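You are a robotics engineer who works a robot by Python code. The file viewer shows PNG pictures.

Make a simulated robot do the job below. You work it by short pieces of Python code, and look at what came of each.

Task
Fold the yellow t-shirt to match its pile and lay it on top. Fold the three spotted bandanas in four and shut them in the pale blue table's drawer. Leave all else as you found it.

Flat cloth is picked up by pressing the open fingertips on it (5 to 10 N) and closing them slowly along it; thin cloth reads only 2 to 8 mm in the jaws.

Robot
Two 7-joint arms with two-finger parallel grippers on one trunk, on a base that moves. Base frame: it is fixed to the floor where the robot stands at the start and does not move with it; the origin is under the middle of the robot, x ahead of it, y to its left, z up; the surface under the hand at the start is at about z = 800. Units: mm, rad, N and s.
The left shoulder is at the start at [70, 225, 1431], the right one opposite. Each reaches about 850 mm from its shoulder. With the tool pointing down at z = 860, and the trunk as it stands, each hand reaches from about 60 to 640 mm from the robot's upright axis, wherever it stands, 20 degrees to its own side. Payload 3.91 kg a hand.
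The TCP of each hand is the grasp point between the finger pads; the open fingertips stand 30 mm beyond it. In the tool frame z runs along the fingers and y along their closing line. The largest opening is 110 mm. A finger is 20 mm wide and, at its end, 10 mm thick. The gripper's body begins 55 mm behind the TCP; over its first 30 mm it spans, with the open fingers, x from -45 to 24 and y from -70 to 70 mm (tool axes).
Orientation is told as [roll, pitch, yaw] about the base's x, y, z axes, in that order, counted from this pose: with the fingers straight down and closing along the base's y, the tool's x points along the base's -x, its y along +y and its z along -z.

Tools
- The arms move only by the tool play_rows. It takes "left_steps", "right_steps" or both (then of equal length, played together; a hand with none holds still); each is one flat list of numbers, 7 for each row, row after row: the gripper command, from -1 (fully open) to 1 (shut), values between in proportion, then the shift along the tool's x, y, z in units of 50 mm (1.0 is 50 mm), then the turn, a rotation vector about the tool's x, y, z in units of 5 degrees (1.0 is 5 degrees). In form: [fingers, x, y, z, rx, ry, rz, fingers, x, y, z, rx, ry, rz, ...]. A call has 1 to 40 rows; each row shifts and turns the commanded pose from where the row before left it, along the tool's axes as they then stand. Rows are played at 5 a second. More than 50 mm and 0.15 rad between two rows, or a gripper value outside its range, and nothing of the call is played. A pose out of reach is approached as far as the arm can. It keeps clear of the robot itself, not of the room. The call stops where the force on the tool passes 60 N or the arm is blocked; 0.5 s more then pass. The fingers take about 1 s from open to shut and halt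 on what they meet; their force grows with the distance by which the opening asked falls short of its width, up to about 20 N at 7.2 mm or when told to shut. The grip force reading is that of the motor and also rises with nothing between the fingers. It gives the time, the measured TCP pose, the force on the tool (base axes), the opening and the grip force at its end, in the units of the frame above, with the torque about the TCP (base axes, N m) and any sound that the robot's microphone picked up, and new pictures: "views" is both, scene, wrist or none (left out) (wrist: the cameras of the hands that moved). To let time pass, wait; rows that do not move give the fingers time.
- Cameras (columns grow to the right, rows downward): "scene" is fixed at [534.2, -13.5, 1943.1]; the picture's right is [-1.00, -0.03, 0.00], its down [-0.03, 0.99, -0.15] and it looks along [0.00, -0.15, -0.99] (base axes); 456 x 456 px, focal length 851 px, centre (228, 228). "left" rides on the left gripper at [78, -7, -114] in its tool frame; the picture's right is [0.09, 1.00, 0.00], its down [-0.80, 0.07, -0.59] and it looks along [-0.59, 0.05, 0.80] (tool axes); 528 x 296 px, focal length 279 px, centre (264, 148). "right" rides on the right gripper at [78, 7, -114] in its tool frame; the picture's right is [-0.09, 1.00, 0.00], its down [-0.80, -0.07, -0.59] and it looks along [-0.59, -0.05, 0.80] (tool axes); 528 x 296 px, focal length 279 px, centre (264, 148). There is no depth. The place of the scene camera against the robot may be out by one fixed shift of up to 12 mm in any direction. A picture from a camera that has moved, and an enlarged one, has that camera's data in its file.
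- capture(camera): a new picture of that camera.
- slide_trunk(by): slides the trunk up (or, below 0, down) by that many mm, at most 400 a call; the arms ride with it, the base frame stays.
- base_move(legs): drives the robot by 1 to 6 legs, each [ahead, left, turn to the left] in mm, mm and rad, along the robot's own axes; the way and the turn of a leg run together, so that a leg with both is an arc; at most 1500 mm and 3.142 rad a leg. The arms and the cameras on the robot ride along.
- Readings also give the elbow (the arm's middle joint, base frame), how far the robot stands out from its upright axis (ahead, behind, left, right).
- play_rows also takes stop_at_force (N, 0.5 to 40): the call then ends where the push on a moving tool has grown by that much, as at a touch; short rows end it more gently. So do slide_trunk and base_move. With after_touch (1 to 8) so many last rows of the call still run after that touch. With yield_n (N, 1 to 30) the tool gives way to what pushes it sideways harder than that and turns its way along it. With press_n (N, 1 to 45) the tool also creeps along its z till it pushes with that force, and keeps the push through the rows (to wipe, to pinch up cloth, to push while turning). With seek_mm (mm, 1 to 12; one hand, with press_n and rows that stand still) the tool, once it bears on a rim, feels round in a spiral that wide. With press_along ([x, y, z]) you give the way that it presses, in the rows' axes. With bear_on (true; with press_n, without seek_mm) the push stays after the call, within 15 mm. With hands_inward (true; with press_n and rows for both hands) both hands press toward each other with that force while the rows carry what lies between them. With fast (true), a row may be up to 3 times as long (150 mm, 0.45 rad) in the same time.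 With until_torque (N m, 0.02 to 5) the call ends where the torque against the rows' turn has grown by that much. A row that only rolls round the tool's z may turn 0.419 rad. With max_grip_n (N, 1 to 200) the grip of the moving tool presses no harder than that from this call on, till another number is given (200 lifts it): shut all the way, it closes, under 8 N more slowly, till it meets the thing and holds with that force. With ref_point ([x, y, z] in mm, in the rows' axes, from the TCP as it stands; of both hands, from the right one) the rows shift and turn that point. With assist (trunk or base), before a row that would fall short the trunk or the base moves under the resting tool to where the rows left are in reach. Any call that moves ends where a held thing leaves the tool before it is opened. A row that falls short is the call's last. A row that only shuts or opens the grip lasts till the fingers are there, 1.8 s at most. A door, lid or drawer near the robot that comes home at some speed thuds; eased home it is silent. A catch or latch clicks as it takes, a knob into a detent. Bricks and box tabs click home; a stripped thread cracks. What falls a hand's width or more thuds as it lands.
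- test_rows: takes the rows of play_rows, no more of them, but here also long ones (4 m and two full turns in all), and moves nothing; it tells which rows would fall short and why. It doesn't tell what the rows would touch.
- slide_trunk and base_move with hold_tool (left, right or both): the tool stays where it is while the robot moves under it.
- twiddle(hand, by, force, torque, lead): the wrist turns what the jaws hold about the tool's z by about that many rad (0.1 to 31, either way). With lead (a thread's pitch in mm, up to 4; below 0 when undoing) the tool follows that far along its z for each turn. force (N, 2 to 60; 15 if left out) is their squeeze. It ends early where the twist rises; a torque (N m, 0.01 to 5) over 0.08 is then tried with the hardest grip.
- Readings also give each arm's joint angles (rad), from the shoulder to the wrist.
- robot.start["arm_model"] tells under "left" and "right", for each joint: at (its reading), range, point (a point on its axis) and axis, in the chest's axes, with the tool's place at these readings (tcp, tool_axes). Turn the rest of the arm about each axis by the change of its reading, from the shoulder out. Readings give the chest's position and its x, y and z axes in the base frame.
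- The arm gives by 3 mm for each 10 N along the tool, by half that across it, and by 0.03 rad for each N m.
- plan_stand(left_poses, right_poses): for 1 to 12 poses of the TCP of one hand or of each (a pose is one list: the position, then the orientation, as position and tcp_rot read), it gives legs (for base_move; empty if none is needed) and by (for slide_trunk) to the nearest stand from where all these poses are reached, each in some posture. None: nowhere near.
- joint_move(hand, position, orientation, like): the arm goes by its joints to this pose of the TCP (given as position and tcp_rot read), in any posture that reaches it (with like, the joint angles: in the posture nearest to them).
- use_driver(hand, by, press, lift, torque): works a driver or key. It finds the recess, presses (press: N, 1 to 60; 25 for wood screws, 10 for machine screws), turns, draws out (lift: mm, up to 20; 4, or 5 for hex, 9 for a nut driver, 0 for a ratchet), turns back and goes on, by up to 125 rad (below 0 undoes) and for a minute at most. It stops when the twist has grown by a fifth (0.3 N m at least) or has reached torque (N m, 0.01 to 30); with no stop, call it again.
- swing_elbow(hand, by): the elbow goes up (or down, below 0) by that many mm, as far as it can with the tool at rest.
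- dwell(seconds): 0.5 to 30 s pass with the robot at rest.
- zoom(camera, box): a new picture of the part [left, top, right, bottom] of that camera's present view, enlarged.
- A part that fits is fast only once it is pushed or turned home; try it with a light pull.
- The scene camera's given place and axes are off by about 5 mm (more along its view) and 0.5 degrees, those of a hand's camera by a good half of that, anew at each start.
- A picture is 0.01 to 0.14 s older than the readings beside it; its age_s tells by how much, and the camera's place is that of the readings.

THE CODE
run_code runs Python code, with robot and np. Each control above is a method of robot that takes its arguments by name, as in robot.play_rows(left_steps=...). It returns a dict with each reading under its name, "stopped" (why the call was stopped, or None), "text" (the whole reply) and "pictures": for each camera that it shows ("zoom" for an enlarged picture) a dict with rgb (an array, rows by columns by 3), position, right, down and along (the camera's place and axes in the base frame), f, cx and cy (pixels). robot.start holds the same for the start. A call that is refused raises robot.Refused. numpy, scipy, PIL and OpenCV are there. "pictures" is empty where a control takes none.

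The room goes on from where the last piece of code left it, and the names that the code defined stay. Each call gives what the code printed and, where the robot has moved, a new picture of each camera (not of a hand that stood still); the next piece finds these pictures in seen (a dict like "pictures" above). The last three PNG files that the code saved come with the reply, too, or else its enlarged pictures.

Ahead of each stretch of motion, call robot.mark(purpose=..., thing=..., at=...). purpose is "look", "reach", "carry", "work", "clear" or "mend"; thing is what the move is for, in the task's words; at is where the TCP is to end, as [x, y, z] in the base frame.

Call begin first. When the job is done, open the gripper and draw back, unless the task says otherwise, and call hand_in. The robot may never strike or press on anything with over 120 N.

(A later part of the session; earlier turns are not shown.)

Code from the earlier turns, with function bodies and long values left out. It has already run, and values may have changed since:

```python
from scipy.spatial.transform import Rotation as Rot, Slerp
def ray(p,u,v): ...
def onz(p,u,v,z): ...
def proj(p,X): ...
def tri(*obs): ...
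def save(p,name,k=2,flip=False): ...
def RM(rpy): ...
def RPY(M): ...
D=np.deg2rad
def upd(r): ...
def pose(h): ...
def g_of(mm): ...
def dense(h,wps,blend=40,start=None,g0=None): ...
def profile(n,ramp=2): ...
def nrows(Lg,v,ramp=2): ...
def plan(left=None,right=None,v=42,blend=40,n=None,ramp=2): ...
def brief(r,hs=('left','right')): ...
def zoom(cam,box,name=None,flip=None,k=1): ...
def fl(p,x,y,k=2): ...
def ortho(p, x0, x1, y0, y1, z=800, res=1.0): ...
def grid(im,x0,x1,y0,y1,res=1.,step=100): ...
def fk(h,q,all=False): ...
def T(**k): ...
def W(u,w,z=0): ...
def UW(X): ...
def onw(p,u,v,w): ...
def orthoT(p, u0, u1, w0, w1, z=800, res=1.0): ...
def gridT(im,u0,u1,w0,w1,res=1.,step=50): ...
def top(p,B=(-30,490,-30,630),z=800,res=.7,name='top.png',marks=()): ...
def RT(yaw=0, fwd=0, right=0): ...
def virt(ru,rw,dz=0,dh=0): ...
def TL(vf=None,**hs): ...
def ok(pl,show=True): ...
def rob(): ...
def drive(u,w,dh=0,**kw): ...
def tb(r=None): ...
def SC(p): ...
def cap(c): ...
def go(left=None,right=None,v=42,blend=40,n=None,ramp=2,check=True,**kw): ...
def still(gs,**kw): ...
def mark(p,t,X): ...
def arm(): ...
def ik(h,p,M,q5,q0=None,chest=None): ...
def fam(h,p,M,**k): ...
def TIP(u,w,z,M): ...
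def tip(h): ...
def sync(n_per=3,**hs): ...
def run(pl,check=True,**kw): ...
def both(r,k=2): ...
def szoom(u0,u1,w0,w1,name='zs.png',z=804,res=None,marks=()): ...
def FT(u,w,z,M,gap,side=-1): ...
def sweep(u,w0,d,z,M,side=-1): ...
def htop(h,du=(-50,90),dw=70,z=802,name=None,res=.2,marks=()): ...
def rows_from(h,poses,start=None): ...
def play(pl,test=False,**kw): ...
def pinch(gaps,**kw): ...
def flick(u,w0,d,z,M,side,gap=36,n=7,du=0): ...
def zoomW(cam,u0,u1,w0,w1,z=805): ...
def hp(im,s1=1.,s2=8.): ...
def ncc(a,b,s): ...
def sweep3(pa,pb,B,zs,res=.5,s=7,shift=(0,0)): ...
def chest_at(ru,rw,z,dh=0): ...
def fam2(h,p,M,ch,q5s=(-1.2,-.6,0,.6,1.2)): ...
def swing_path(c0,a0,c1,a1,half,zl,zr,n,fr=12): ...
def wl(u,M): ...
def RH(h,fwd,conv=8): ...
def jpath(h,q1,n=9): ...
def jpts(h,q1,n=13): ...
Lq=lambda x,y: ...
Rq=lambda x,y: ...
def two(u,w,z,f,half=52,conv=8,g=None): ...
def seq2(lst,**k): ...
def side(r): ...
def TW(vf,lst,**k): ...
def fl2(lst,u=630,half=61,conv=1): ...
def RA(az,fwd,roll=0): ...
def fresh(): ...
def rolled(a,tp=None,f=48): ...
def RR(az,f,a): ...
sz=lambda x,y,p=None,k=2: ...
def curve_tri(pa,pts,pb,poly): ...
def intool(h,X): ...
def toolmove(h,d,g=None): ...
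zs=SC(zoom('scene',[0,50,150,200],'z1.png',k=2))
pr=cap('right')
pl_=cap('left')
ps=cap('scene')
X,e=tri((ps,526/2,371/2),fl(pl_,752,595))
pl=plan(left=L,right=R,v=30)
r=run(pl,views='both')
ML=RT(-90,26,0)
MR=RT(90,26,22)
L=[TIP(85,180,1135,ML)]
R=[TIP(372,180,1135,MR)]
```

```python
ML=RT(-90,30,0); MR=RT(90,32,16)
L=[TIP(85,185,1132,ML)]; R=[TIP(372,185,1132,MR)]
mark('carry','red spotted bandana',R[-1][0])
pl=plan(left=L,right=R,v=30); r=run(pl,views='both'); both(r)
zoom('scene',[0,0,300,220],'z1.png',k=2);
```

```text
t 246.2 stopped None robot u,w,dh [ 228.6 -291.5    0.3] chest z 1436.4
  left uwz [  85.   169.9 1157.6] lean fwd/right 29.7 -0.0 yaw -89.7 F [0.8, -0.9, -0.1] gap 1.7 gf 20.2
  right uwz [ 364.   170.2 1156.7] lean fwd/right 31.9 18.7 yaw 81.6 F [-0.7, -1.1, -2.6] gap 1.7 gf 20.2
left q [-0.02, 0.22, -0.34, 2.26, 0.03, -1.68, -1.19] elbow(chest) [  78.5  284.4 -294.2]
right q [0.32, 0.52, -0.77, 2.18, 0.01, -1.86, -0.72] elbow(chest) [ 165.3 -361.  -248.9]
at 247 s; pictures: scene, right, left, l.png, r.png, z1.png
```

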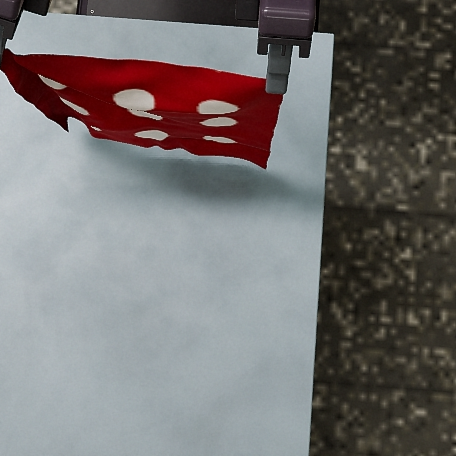

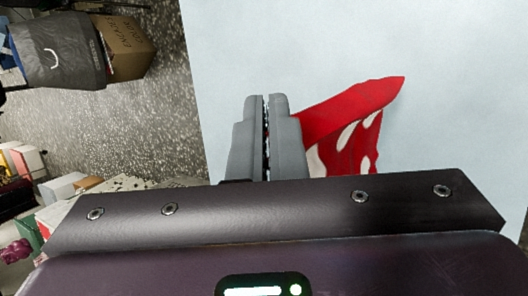

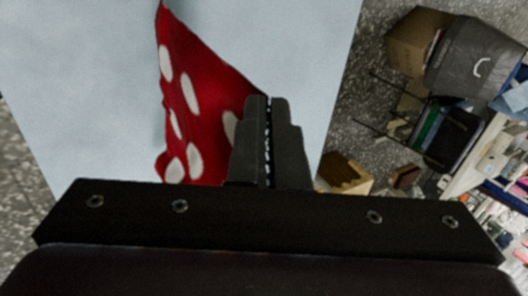

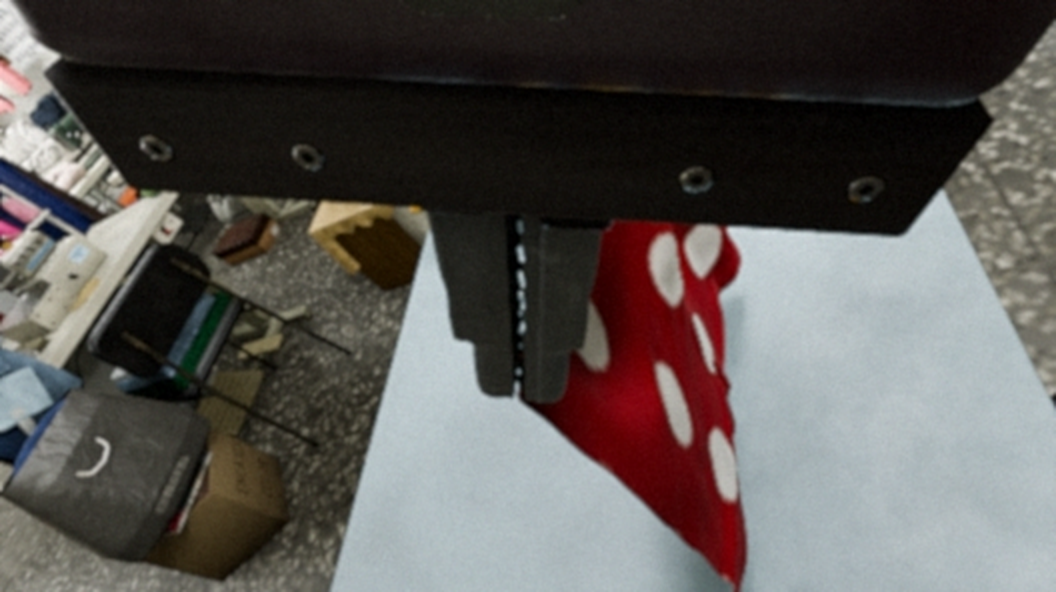

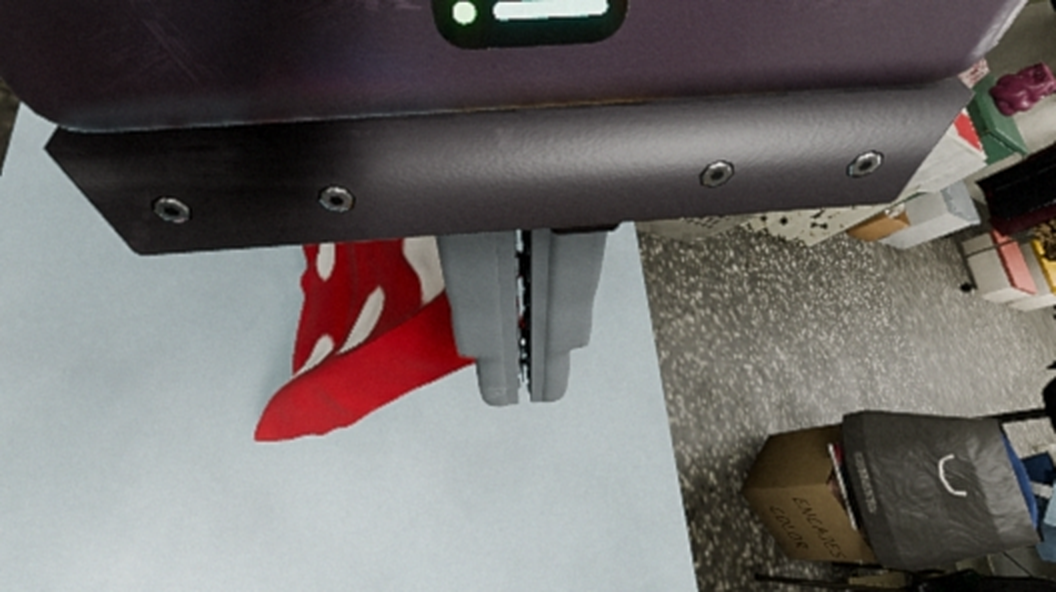

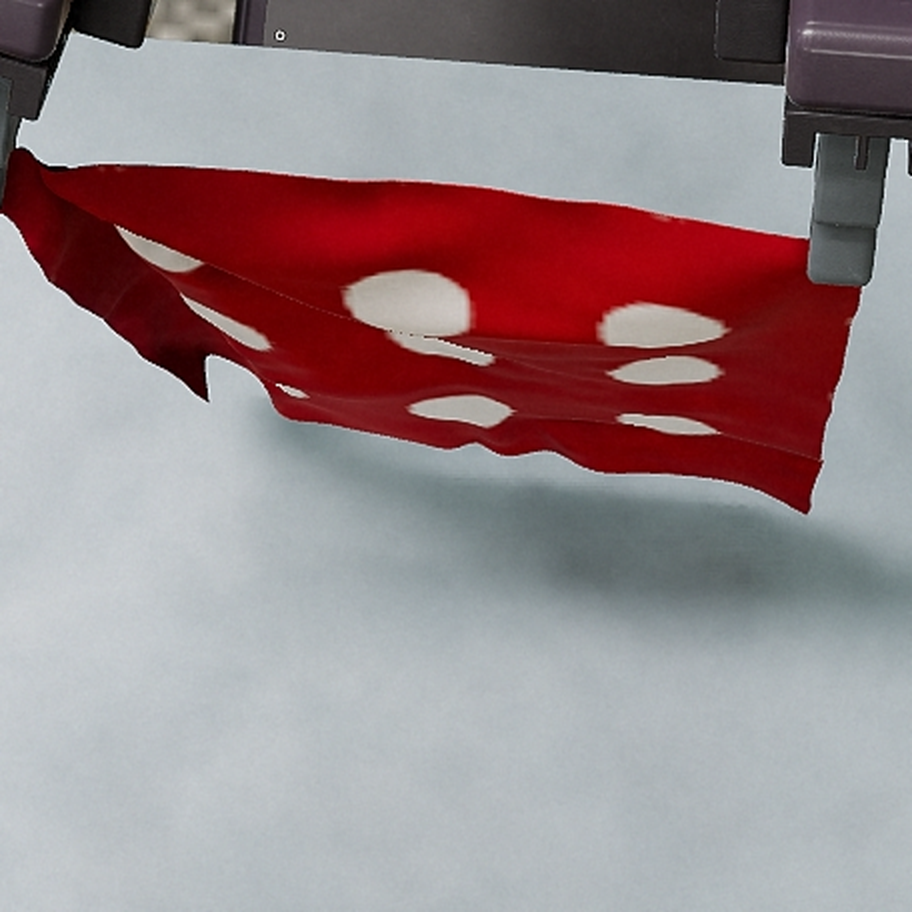

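```python
mark('carry','red spotted bandana',W(440,-50,890))
drive(298,-515)
upd(robot.slide_trunk(by=-100)); tb(); arm()
print(tip('left'),tip('right'))
ML=RT(-90,8,0); MR=RT(90,8,20)
L=[TIP(155,-40,870,ML)]; R=[TIP(441,-40,870,MR)]
pl=plan(left=L,right=R,v=36); r=run(pl,views='wrist'); both(r)
```

```text
t 249.2 stopped None robot u,w,dh [ 299.  -511.1   -0.2] chest z 1436.5
  left uwz [ 155.8  -55.3 1158.2] lean fwd/right 29.7 0.2 yaw -90.0 F [1.2, -0.5, 0.7] gap 1.7 gf 20.1
  right uwz [ 434.6  -56.9 1156.7] lean fwd/right 31.7 18.8 yaw 81.4 F [-2.0, -0.9, -2.5] gap 1.7 gf 19.7
t 251.1 stopped None robot u,w,dh [ 299.1 -511.    -0.2] chest z 1336.8
  left uwz [ 156.   -54.8 1058.6] lean fwd/right 29.7 0.2 yaw -90.0 F [-0.3, -0.9, 2.0] gap 1.7 gf 20.0
  right uwz [ 434.2  -56.3 1057.4] lean fwd/right 31.7 18.8 yaw 81.3 F [-0.8, -1.2, -2.0] gap 1.7 gf 20.5
left q [-0.02, 0.22, -0.34, 2.26, 0.02, -1.68, -1.19] elbow(chest) [  78.8  283.5 -294.6]
right q [0.32, 0.52, -0.77, 2.18, 0.0, -1.86, -0.71] elbow(chest) [ 164.5 -360.7 -249.3]
[ 156.1  -39.9 1032.5] [ 442.6  -41.2 1032.9]
t 253.0 stopped None robot u,w,dh [ 299.1 -511.    -0.2] chest z 1336.8
  left uwz [155.  -43.8 899. ] lean fwd/right 8.2 -0.1 yaw -90.0 F [1.7, -0.4, 2.3] gap 1.7 gf 20.1
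  right uwz [430.2 -43.8 897.1] lean fwd/right 8.2 20.0 yaw 87.3 F [-1.4, -1.0, -1.5] gap 1.7 gf 19.9
left q [0.01, 0.04, -0.24, 1.77, -0.01, -1.63, -1.31] elbow(chest) [  88.1  230.8 -299.5]
right q [0.25, 0.26, -0.68, 1.64, -0.03, -1.78, -0.9] elbow(chest) [ 155.  -289.4 -279.3]
at 253 s; pictures: scene, right, left, l.png, r.png
```

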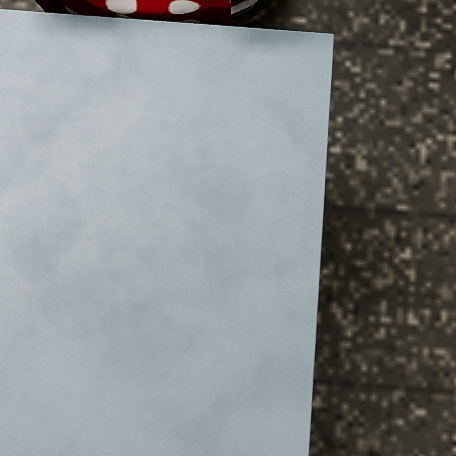

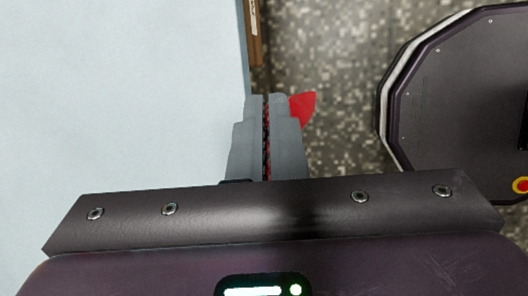

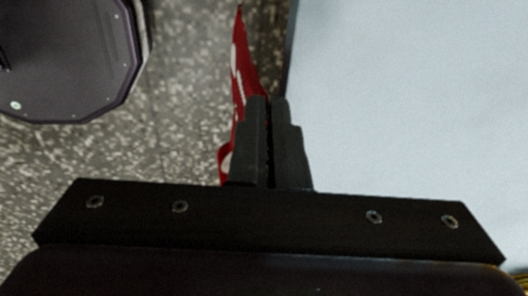

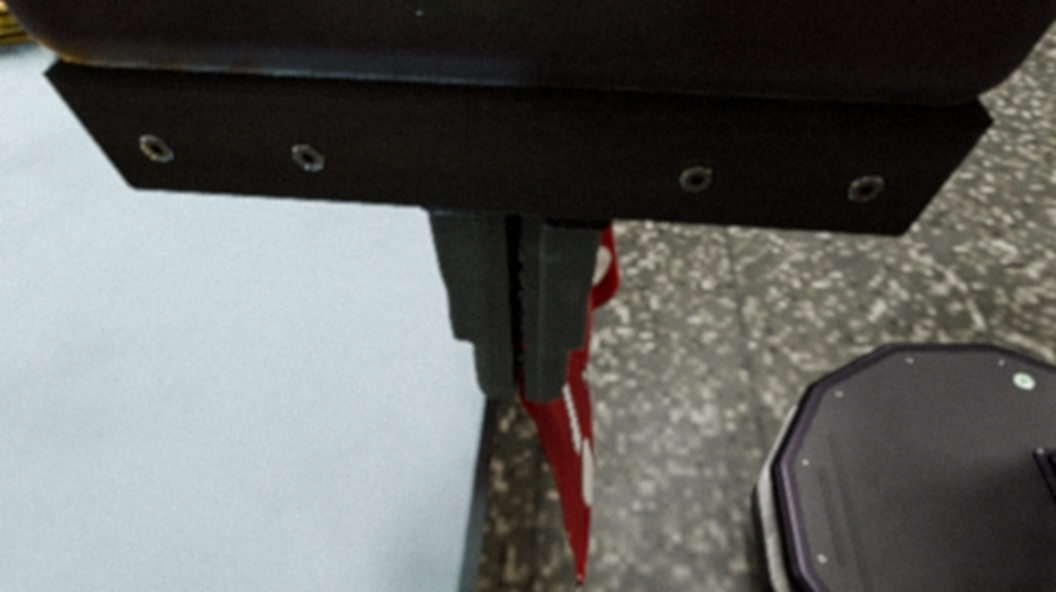

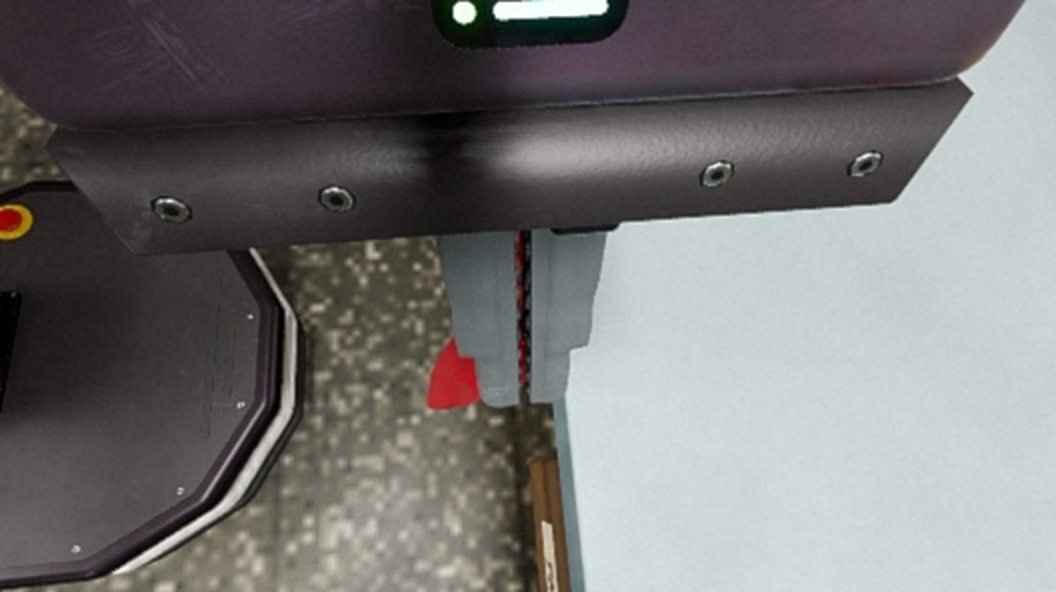

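```python
mark('work','red spotted bandana',W(365,195,897))
r=drive(226,-275)
szoom(-20,450,-30,400)
save(cap('right'),'r.png',2,True)
```

```text
t 256.0 stopped None robot u,w,dh [ 227.6 -274.8   -0.1] chest z 1336.8
  left uwz [ 78.7 193.2 899.2] lean fwd/right 7.8 -0.0 yaw -89.7 F [1.7, 0.8, 0.4] gap 1.7 gf 20.4
  right uwz [354.7 194.6 896.8] lean fwd/right 8.4 19.8 yaw 87.6 F [0.4, 0.1, -2.6] gap 1.7 gf 19.8
at 257 s; pictures: scene, right, left, zs.png, r.png
```

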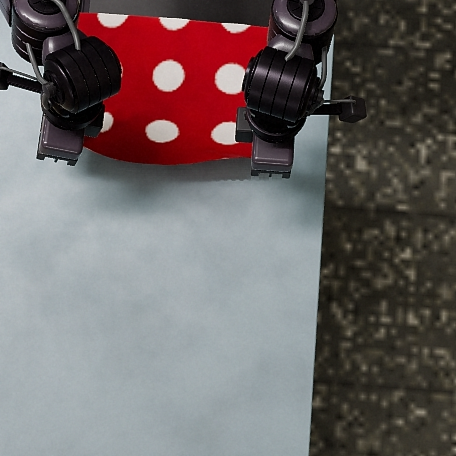

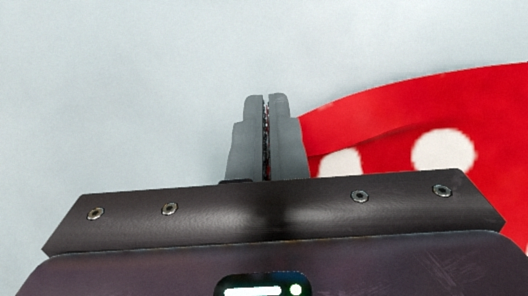

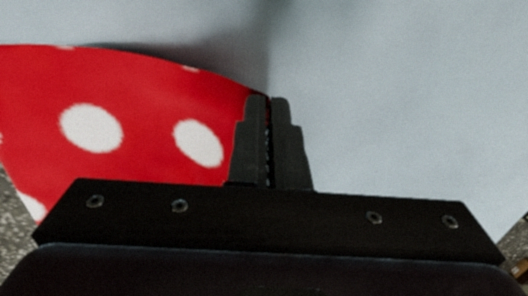

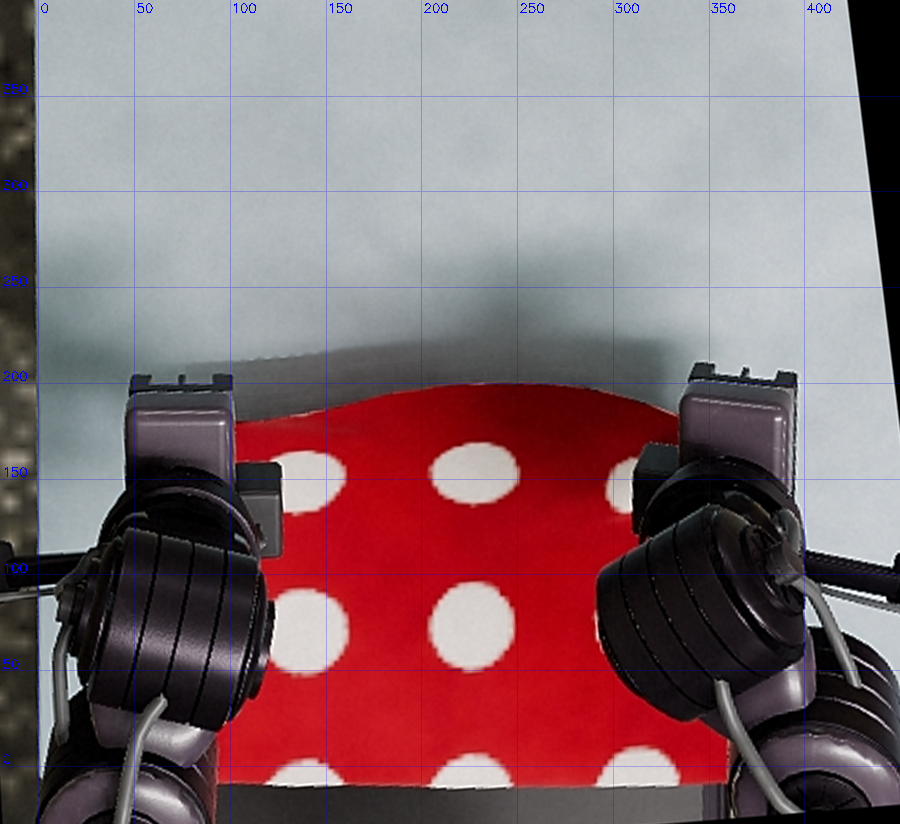

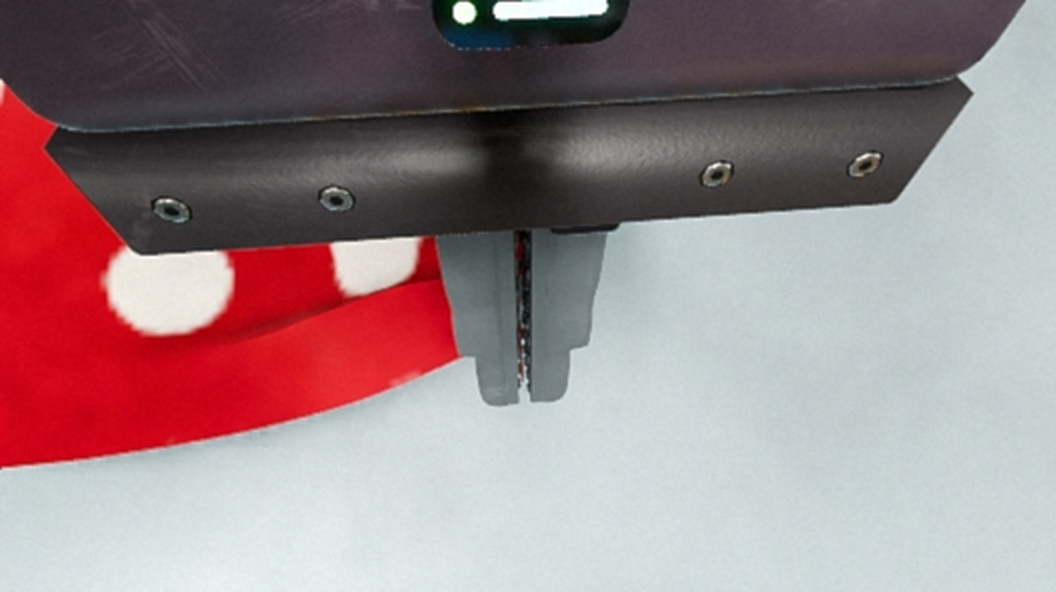

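```python
ML=RT(-90,22,0); MR=RT(90,22,14)
L=[TIP(76,325,872,ML)]; R=[TIP(363,325,872,MR)]
mark('work','red spotted bandana',R[-1][0])
pl=plan(left=L,right=R,v=25); r=run(pl,views='wrist'); 
szoom(-20,450,-30,400); both(r)
```

```text
t 258.9 stopped None robot u,w,dh [ 227.7 -274.8   -0.1] chest z 1336.8
  left uwz [ 76.3 314.5 899.8] lean fwd/right 22.0 0.0 yaw -90.1 F [0.6, -1.0, 1.1] gap 1.7 gf 20.2
  right uwz [355.3 314.2 899.5] lean fwd/right 21.9 14.9 yaw 84.5 F [-2.3, -1.8, -1.0] gap 1.7 gf 19.9
left q [0.26, 0.04, -0.24, 1.46, -0.04, -1.32, -1.3] elbow(chest) [ 160.3  231.9 -284.2]
right q [0.44, 0.21, -0.65, 1.37, -0.04, -1.44, -0.89] elbow(chest) [ 206.6 -275.4 -260. ]
at 259 s; pictures: scene, right, left, zs.png, l.png, r.png
```

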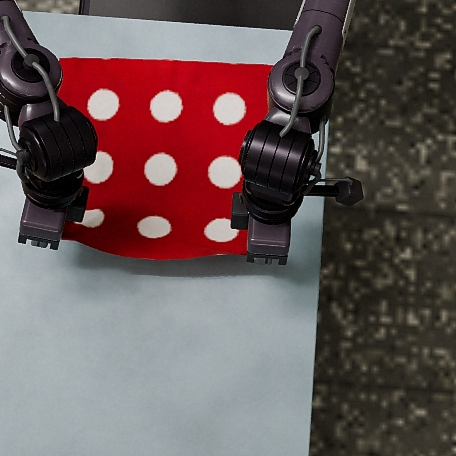

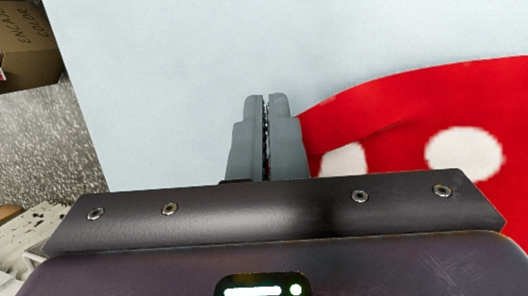

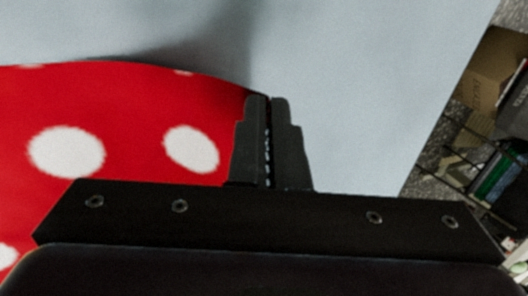

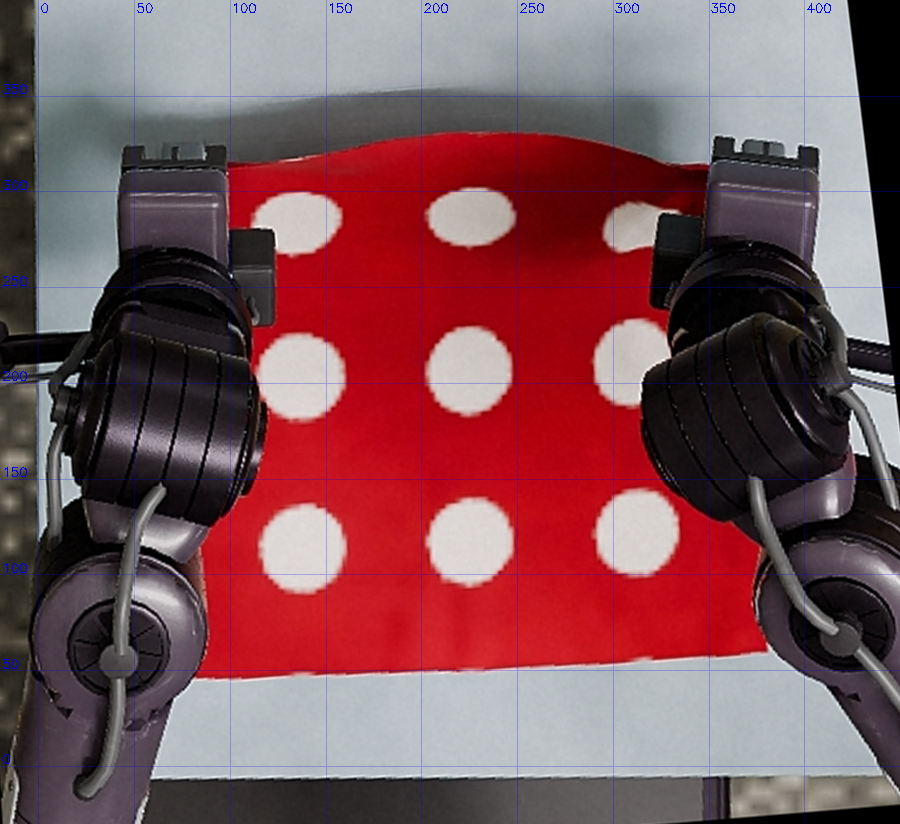

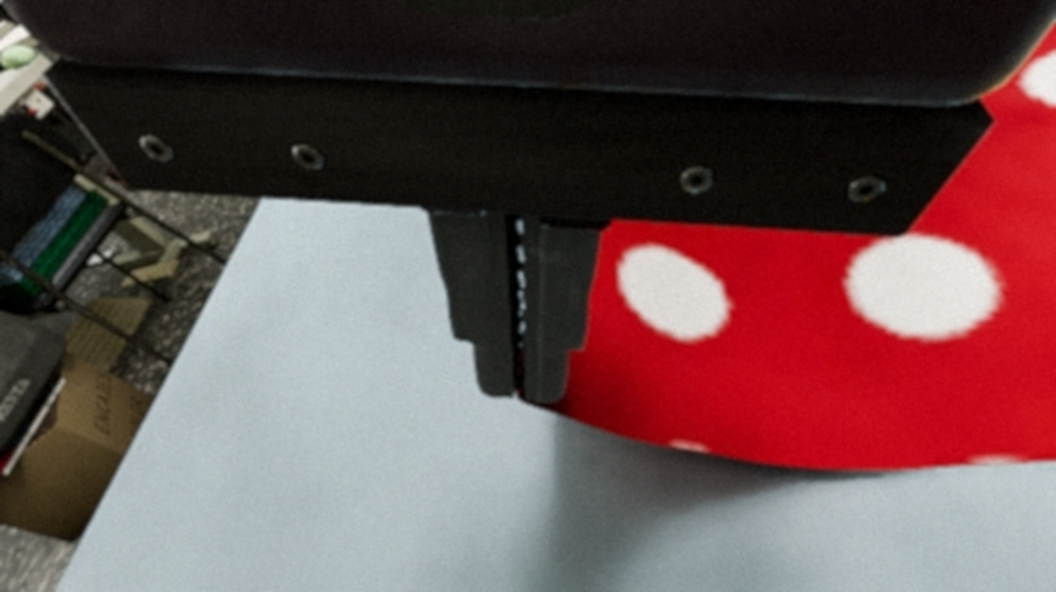

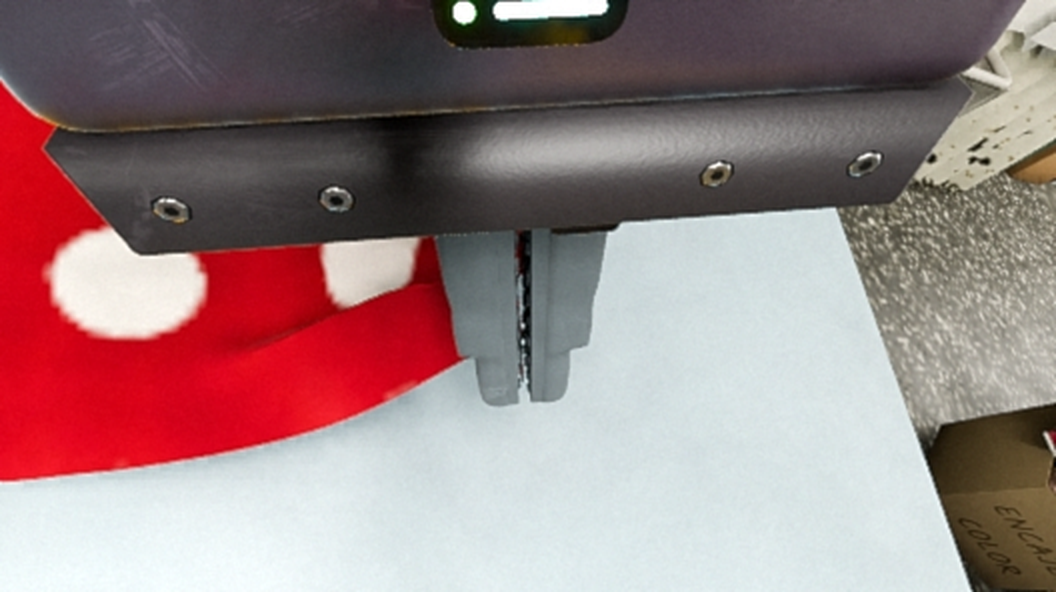

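```python
def lr(uc,wc,z,f,half=143,rot=0,lean=0,dwr=0,g=None):
    a=D(rot); e=np.array([np.cos(a),np.sin(a)])
    Rz=Rot.from_rotvec([0,0,a]).as_matrix()
    l=np.array([uc,wc])-half*e; r=np.array([uc,wc+dwr])+half*e
    return TIP(l[0],l[1],z,Rz@RT(-90,f,0))+(g,),TIP(r[0],r[1],z,Rz@RT(90,f,lean))+(g,)
pts=[lr(221,290,910,25,rot=1,lean=12),lr(224,228,935,31,rot=2,lean=10),lr(227,170,915,37,rot=2.7,lean=8),lr(230,112,866,43,rot=2.7,lean=6,dwr=3)]
mark('work','red spotted bandana',pts[-1][1][0])
pl=sync(2.6,left=[p[0] for p in pts],right=[p[1] for p in pts]); r=run(pl,views='wrist')
szoom(-20,450,-30,400); both(r)
```

```text
t 261.8 stopped None robot u,w,dh [ 227.7 -274.8   -0.1] chest z 1337.2
  left uwz [ 87.6  83.4 887.9] lean fwd/right 43.2 -2.9 yaw -87.2 F [0.6, -0.9, 1.6] gap 1.7 gf 19.8
  right uwz [371.5 102.1 886.9] lean fwd/right 43.1 5.9 yaw 88.6 F [-1.0, -0.2, -1.7] gap 1.7 gf 19.8
left q [0.04, 0.76, -1.31, 2.06, 1.04, -0.95, -1.11] elbow(chest) [  82.6  417.3 -230. ]
right q [0.6, 0.83, -1.86, 2.03, 1.0, -1.16, -0.76] elbow(chest) [ 185.2 -433.6 -180.8]
at 262 s; pictures: scene, right, left, zs.png, l.png, r.png
```

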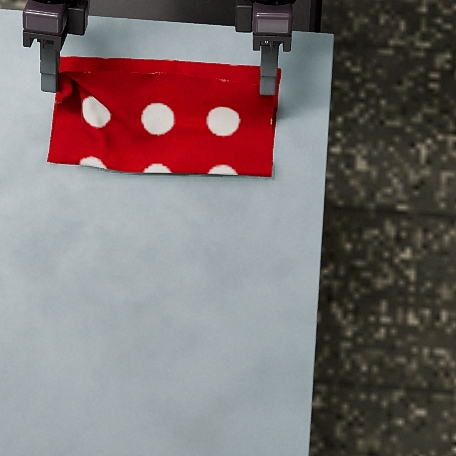

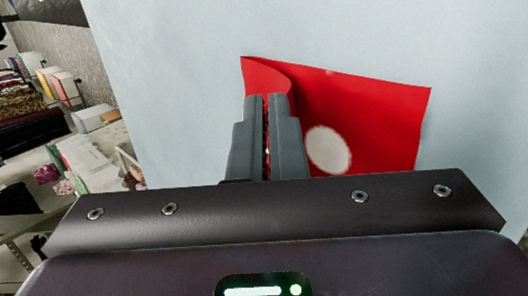

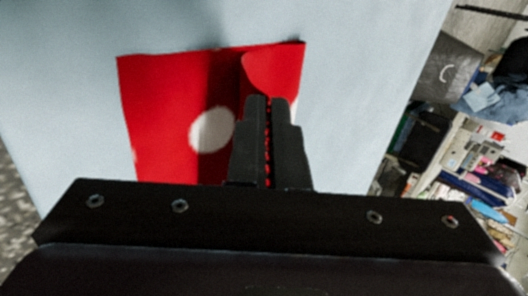

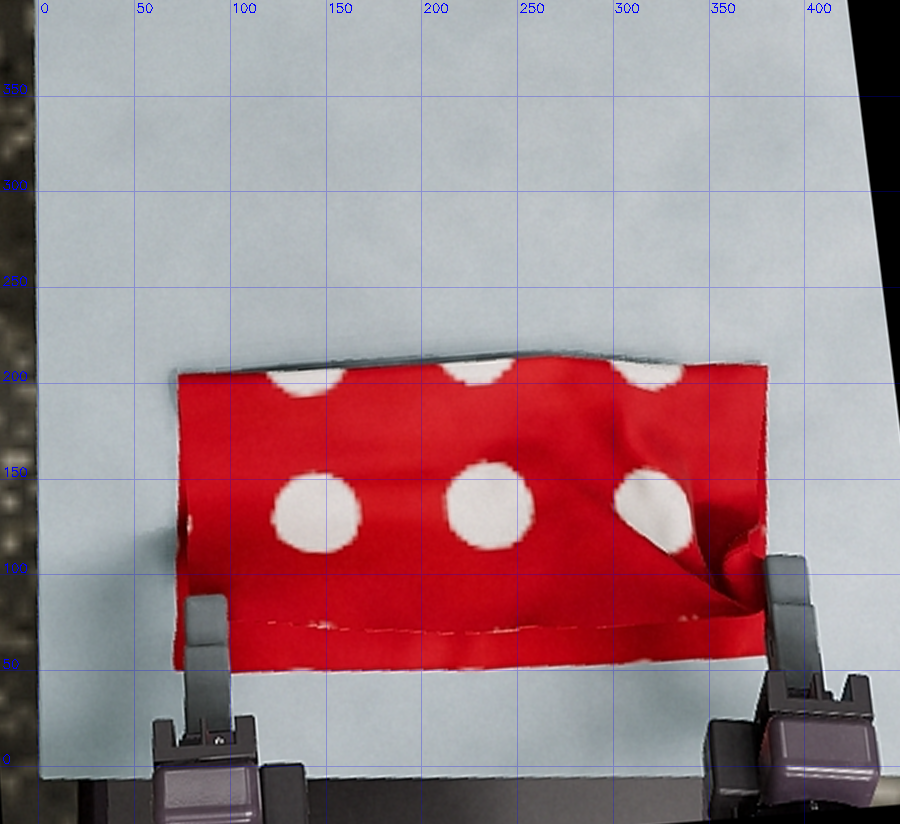

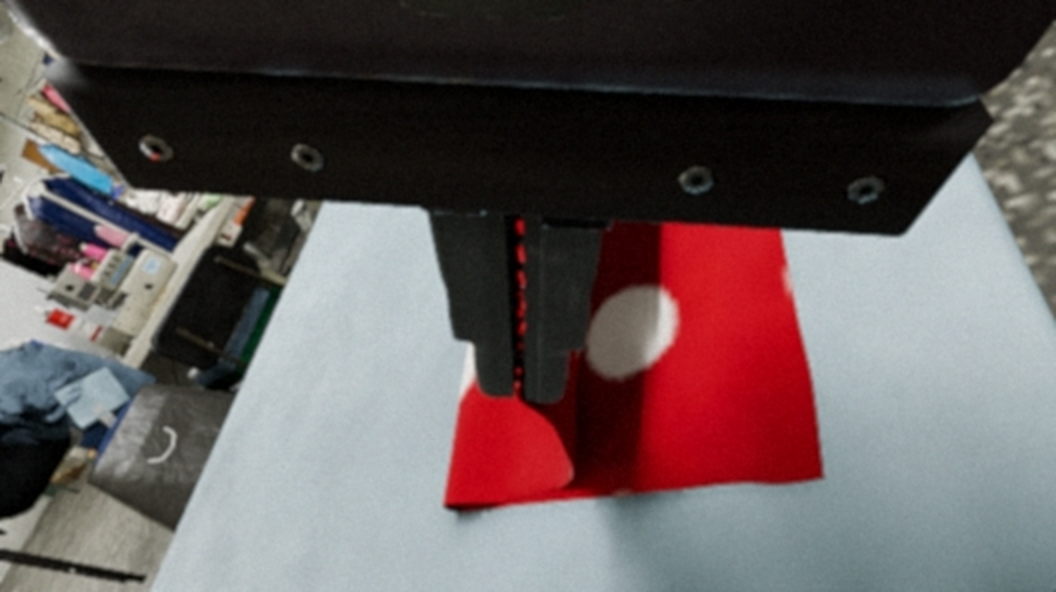

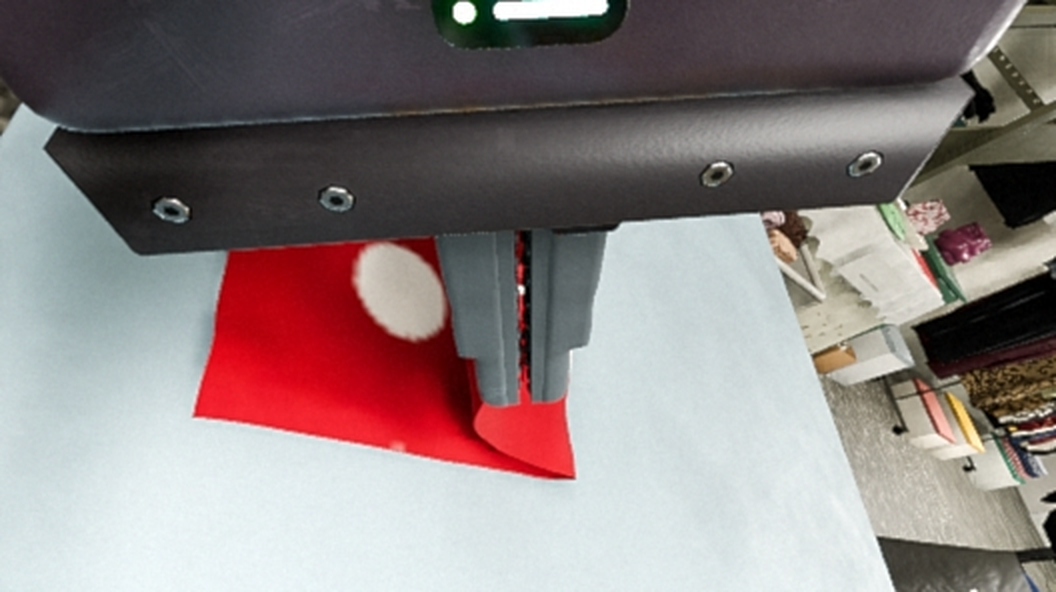

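```python
pl_=cap('left'); pr=cap('right')
def hz(p,x,y,z=802): return UW(onz(*fl(p,x,y),z))
print('L free',hz(pl_,822,478),'L fold',hz(pl_,445,506),'R free',hz(pr,194,416),'R fold',hz(pr,575,478))
print(tip('left'),tip('right'))
```

```text
L free [ 68.5  48.2 802. ] L fold [ 74.6 215.2 802. ] R free [382.5  54.6 802. ] R fold [378.1 211.7 802. ]
[ 86.5 103.9 866. ] [373.8 122.6 865.1]
at 262 s; pictures: none, as the robot has not moved
```

```python
ML=RT(-90,44,0); MR=RT(90,42,16)
L=[TIP(84,62,820,ML)]; R=[TIP(375,72,821,MR)]
mark('work','red spotted bandana',R[-1][0])
pl=plan(left=L,right=R,v=18); r=run(pl,views='wrist')
szoom(30,430,-10,260); both(r)
```

```text
t 263.8 stopped None robot u,w,dh [ 227.7 -274.7   -0.1] chest z 1337.1
  left uwz [ 84.6  41.8 841.6] lean fwd/right 43.7 0.3 yaw -90.0 F [1.7, -1.4, 2.1] gap 1.7 gf 19.7
  right uwz [366.9  52.1 842.4] lean fwd/right 42.1 21.1 yaw 79.2 F [-2.7, 1.3, -1.1] gap 1.7 gf 19.7
left q [-0.03, 0.78, -1.38, 1.97, 1.01, -0.77, -1.01] elbow(chest) [  63.3  421.  -226.9]
right q [0.99, 0.36, -2.56, 1.83, 1.32, -1.64, -0.4] elbow(chest) [ 295.5 -321.4 -169.5]
at 264 s; pictures: scene, right, left, zs.png, l.png, r.png
```

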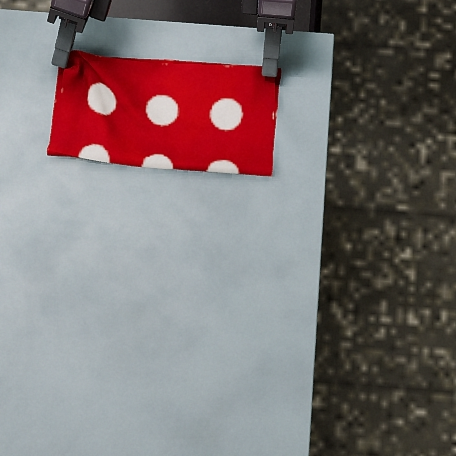

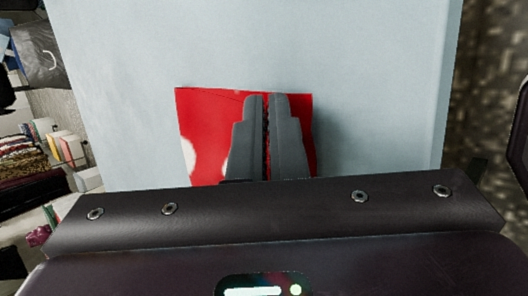

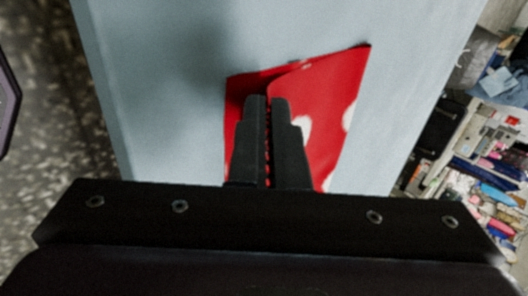

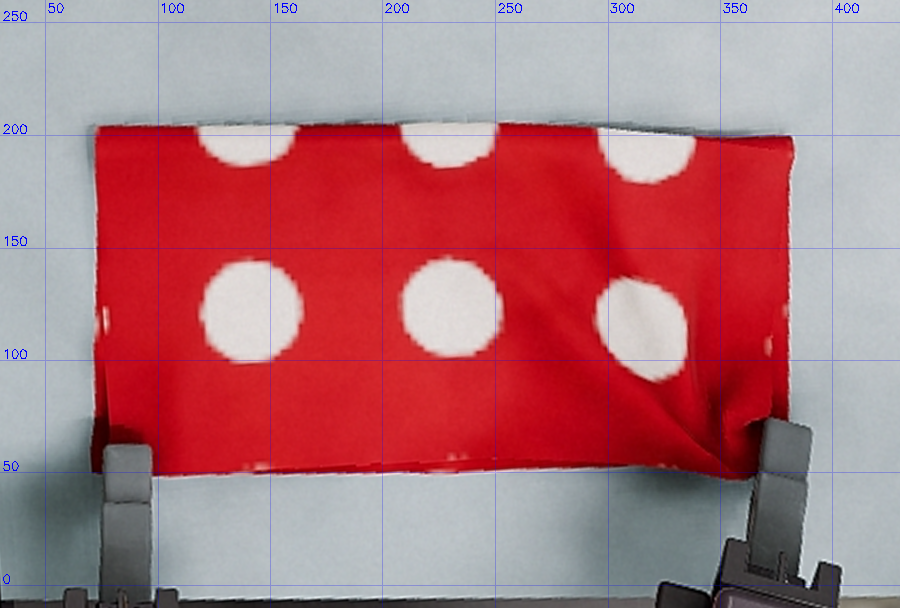

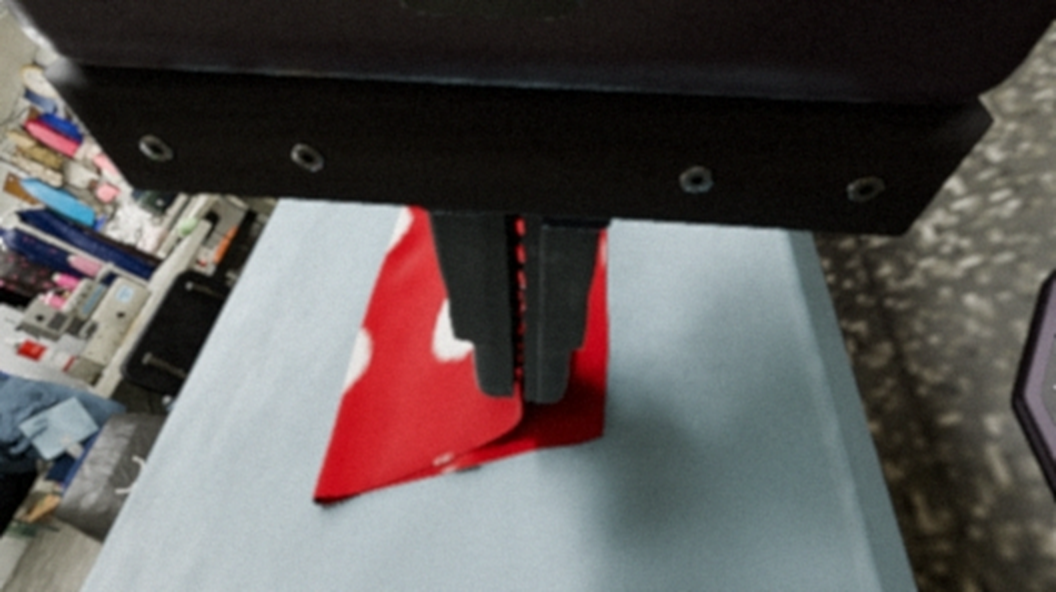

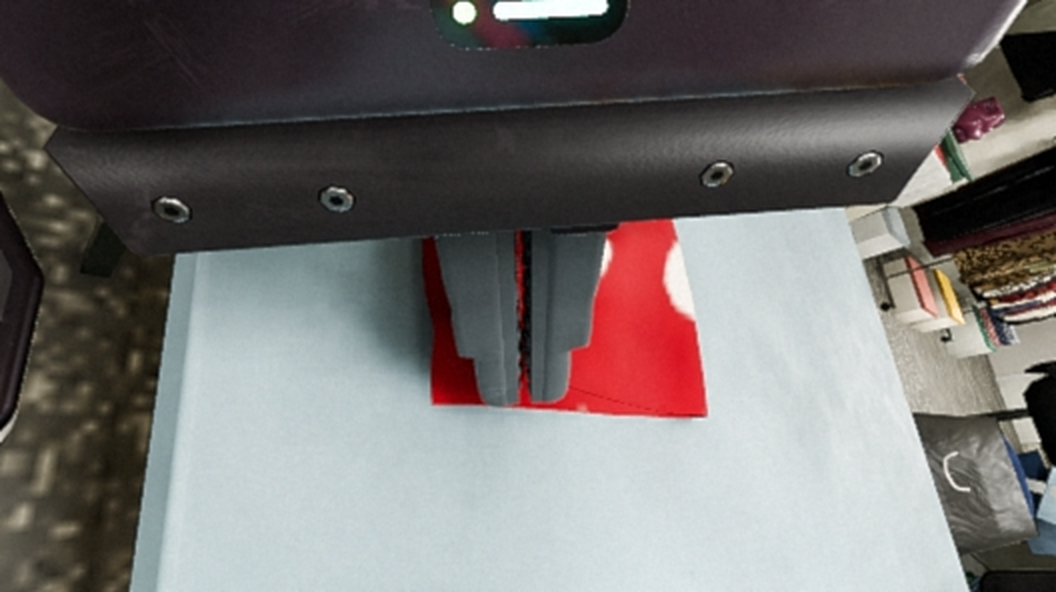

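```python
mark('clear','red spotted bandana',W(430,110,930))
gl=g_of(16)
Lw=[TIP(83,61,820,ML)+(1,),TIP(83,61,820,ML)+(gl,),TIP(83,61,820,ML)+(gl,),TIP(83,61,820,ML)+(gl,),TIP(83,61,820,ML)+(gl,),TIP(81,56,823,ML)+(gl,),TIP(78,48,830,ML)+(gl,),TIP(74,40,842,RT(-90,42))+(gl,),TIP(72,38,862,RT(-90,37))+(gl,),TIP(72,44,885,RT(-90,31))+(gl,),TIP(72,52,900,RT(-90,26))+(gl,)]
Rw=[TIP(379,77,821,MR)+(1,),TIP(379,77,821,MR)+(gl,),TIP(379,77,821,MR)+(gl,),TIP(379,77,821,MR)+(gl,),TIP(379,77,821,MR)+(gl,),TIP(386,75,823,MR)+(gl,),TIP(397,72,828,RT(90,41,13))+(gl,),TIP(409,72,840,RT(90,38,8))+(gl,),TIP(418,80,862,RT(90,34,3))+(gl,),TIP(426,95,885,RT(90,29,0))+(gl,),TIP(430,110,900,RT(90,24,0))+(gl,)]
r=run({'left':Lw,'right':Rw},views='wrist')
szoom(30,430,-10,260); both(r)
```

```text
t 267.4 stopped None robot u,w,dh [ 227.7 -274.8   -0.1] chest z 1337.2
  left uwz [ 72.2  38.7 927.4] lean fwd/right 26.2 -0.0 yaw -89.9 F [0.9, -0.2, 0.9] gap 15.6 gf 0.0
  right uwz [430.2  98.  927.1] lean fwd/right 24.0 -0.2 yaw 90.1 F [-0.5, -0.8, -2.6] gap 15.6 gf 0.0
left q [-0.31, 0.85, -0.76, 2.35, 0.3, -1.26, -0.79] elbow(chest) [  17.4  442.5 -202.3]
right q [0.62, 1.13, -1.22, 2.21, -0.92, -0.91, 0.64] elbow(chest) [ 156.9 -487.7 -112.7]
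at 267 s; pictures: scene, right, left, zs.png, l.png, r.png
```

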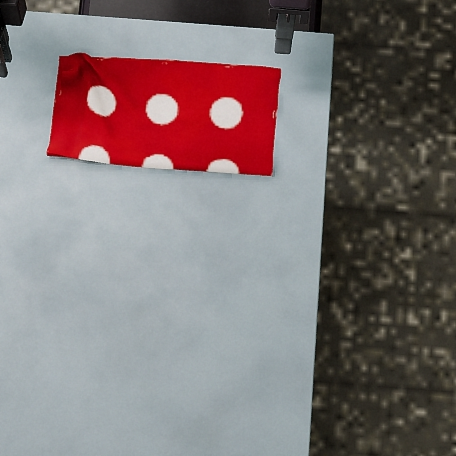

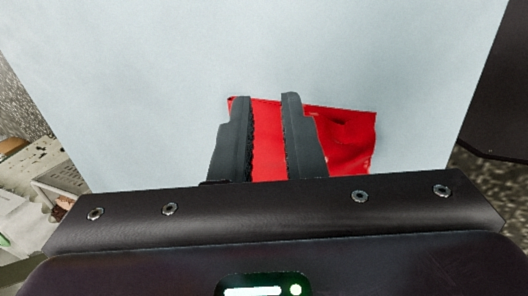

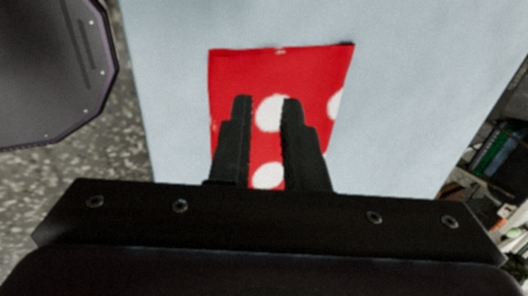

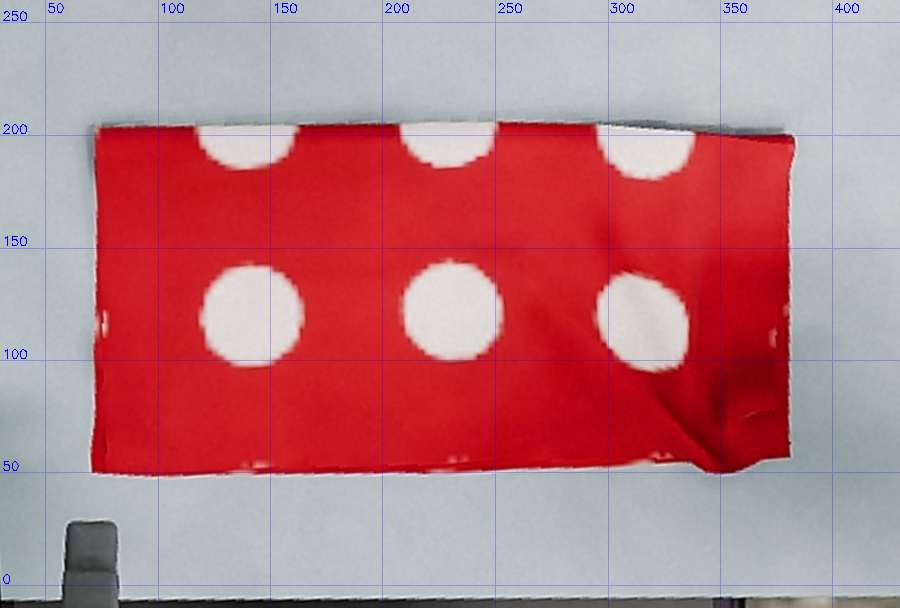

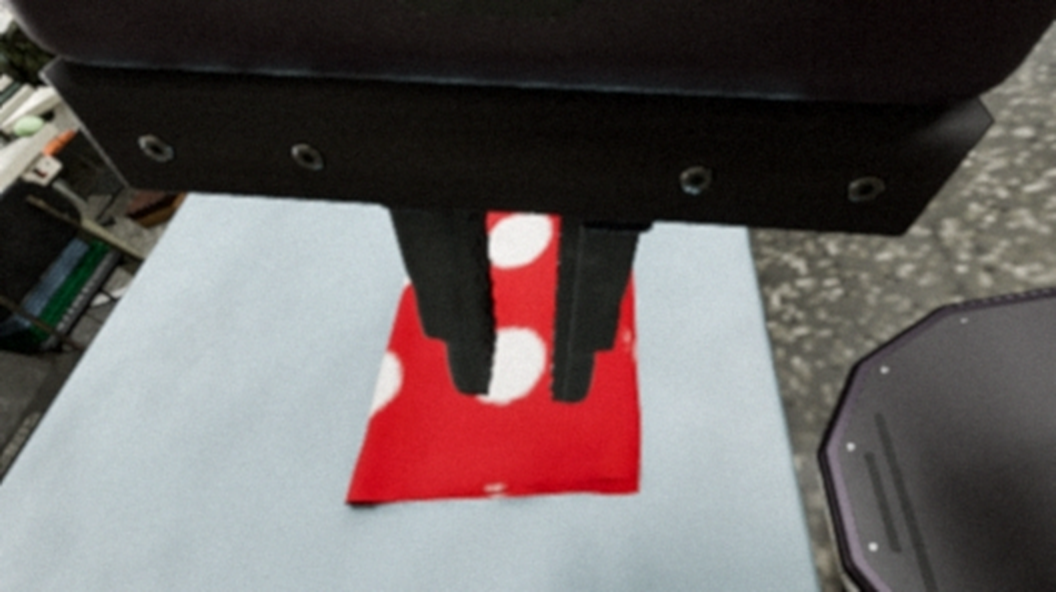

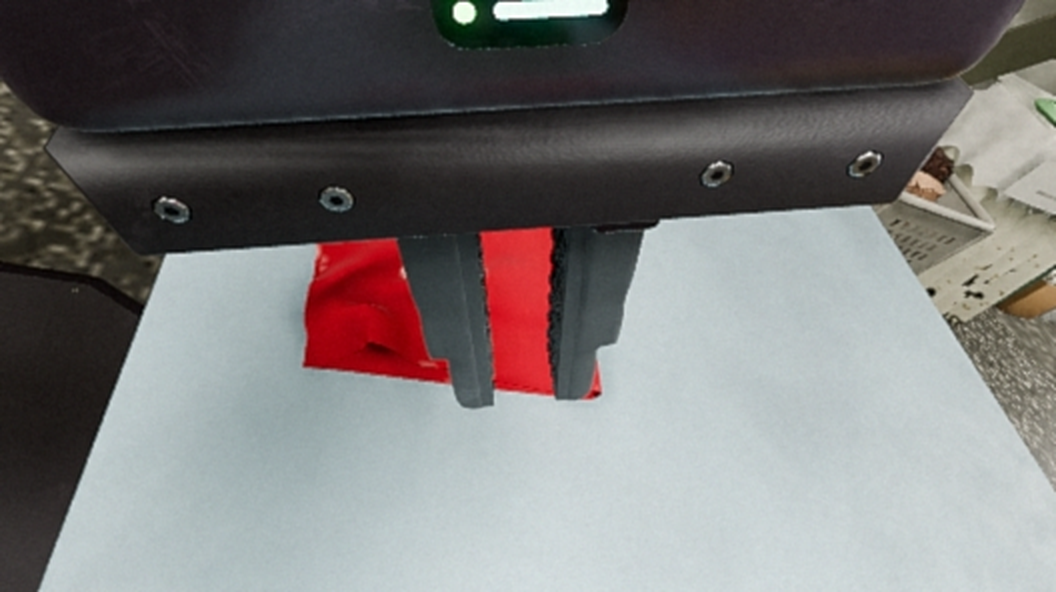

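```python
szoom(290,400,30,140,name='z2.png')
z=zoom('right',[300,90,400,190],'z1.png',k=2); print(z['rgb'].shape)
```

```text
(296, 528, 3)
at 267 s; pictures: z2.png, z1.png
```

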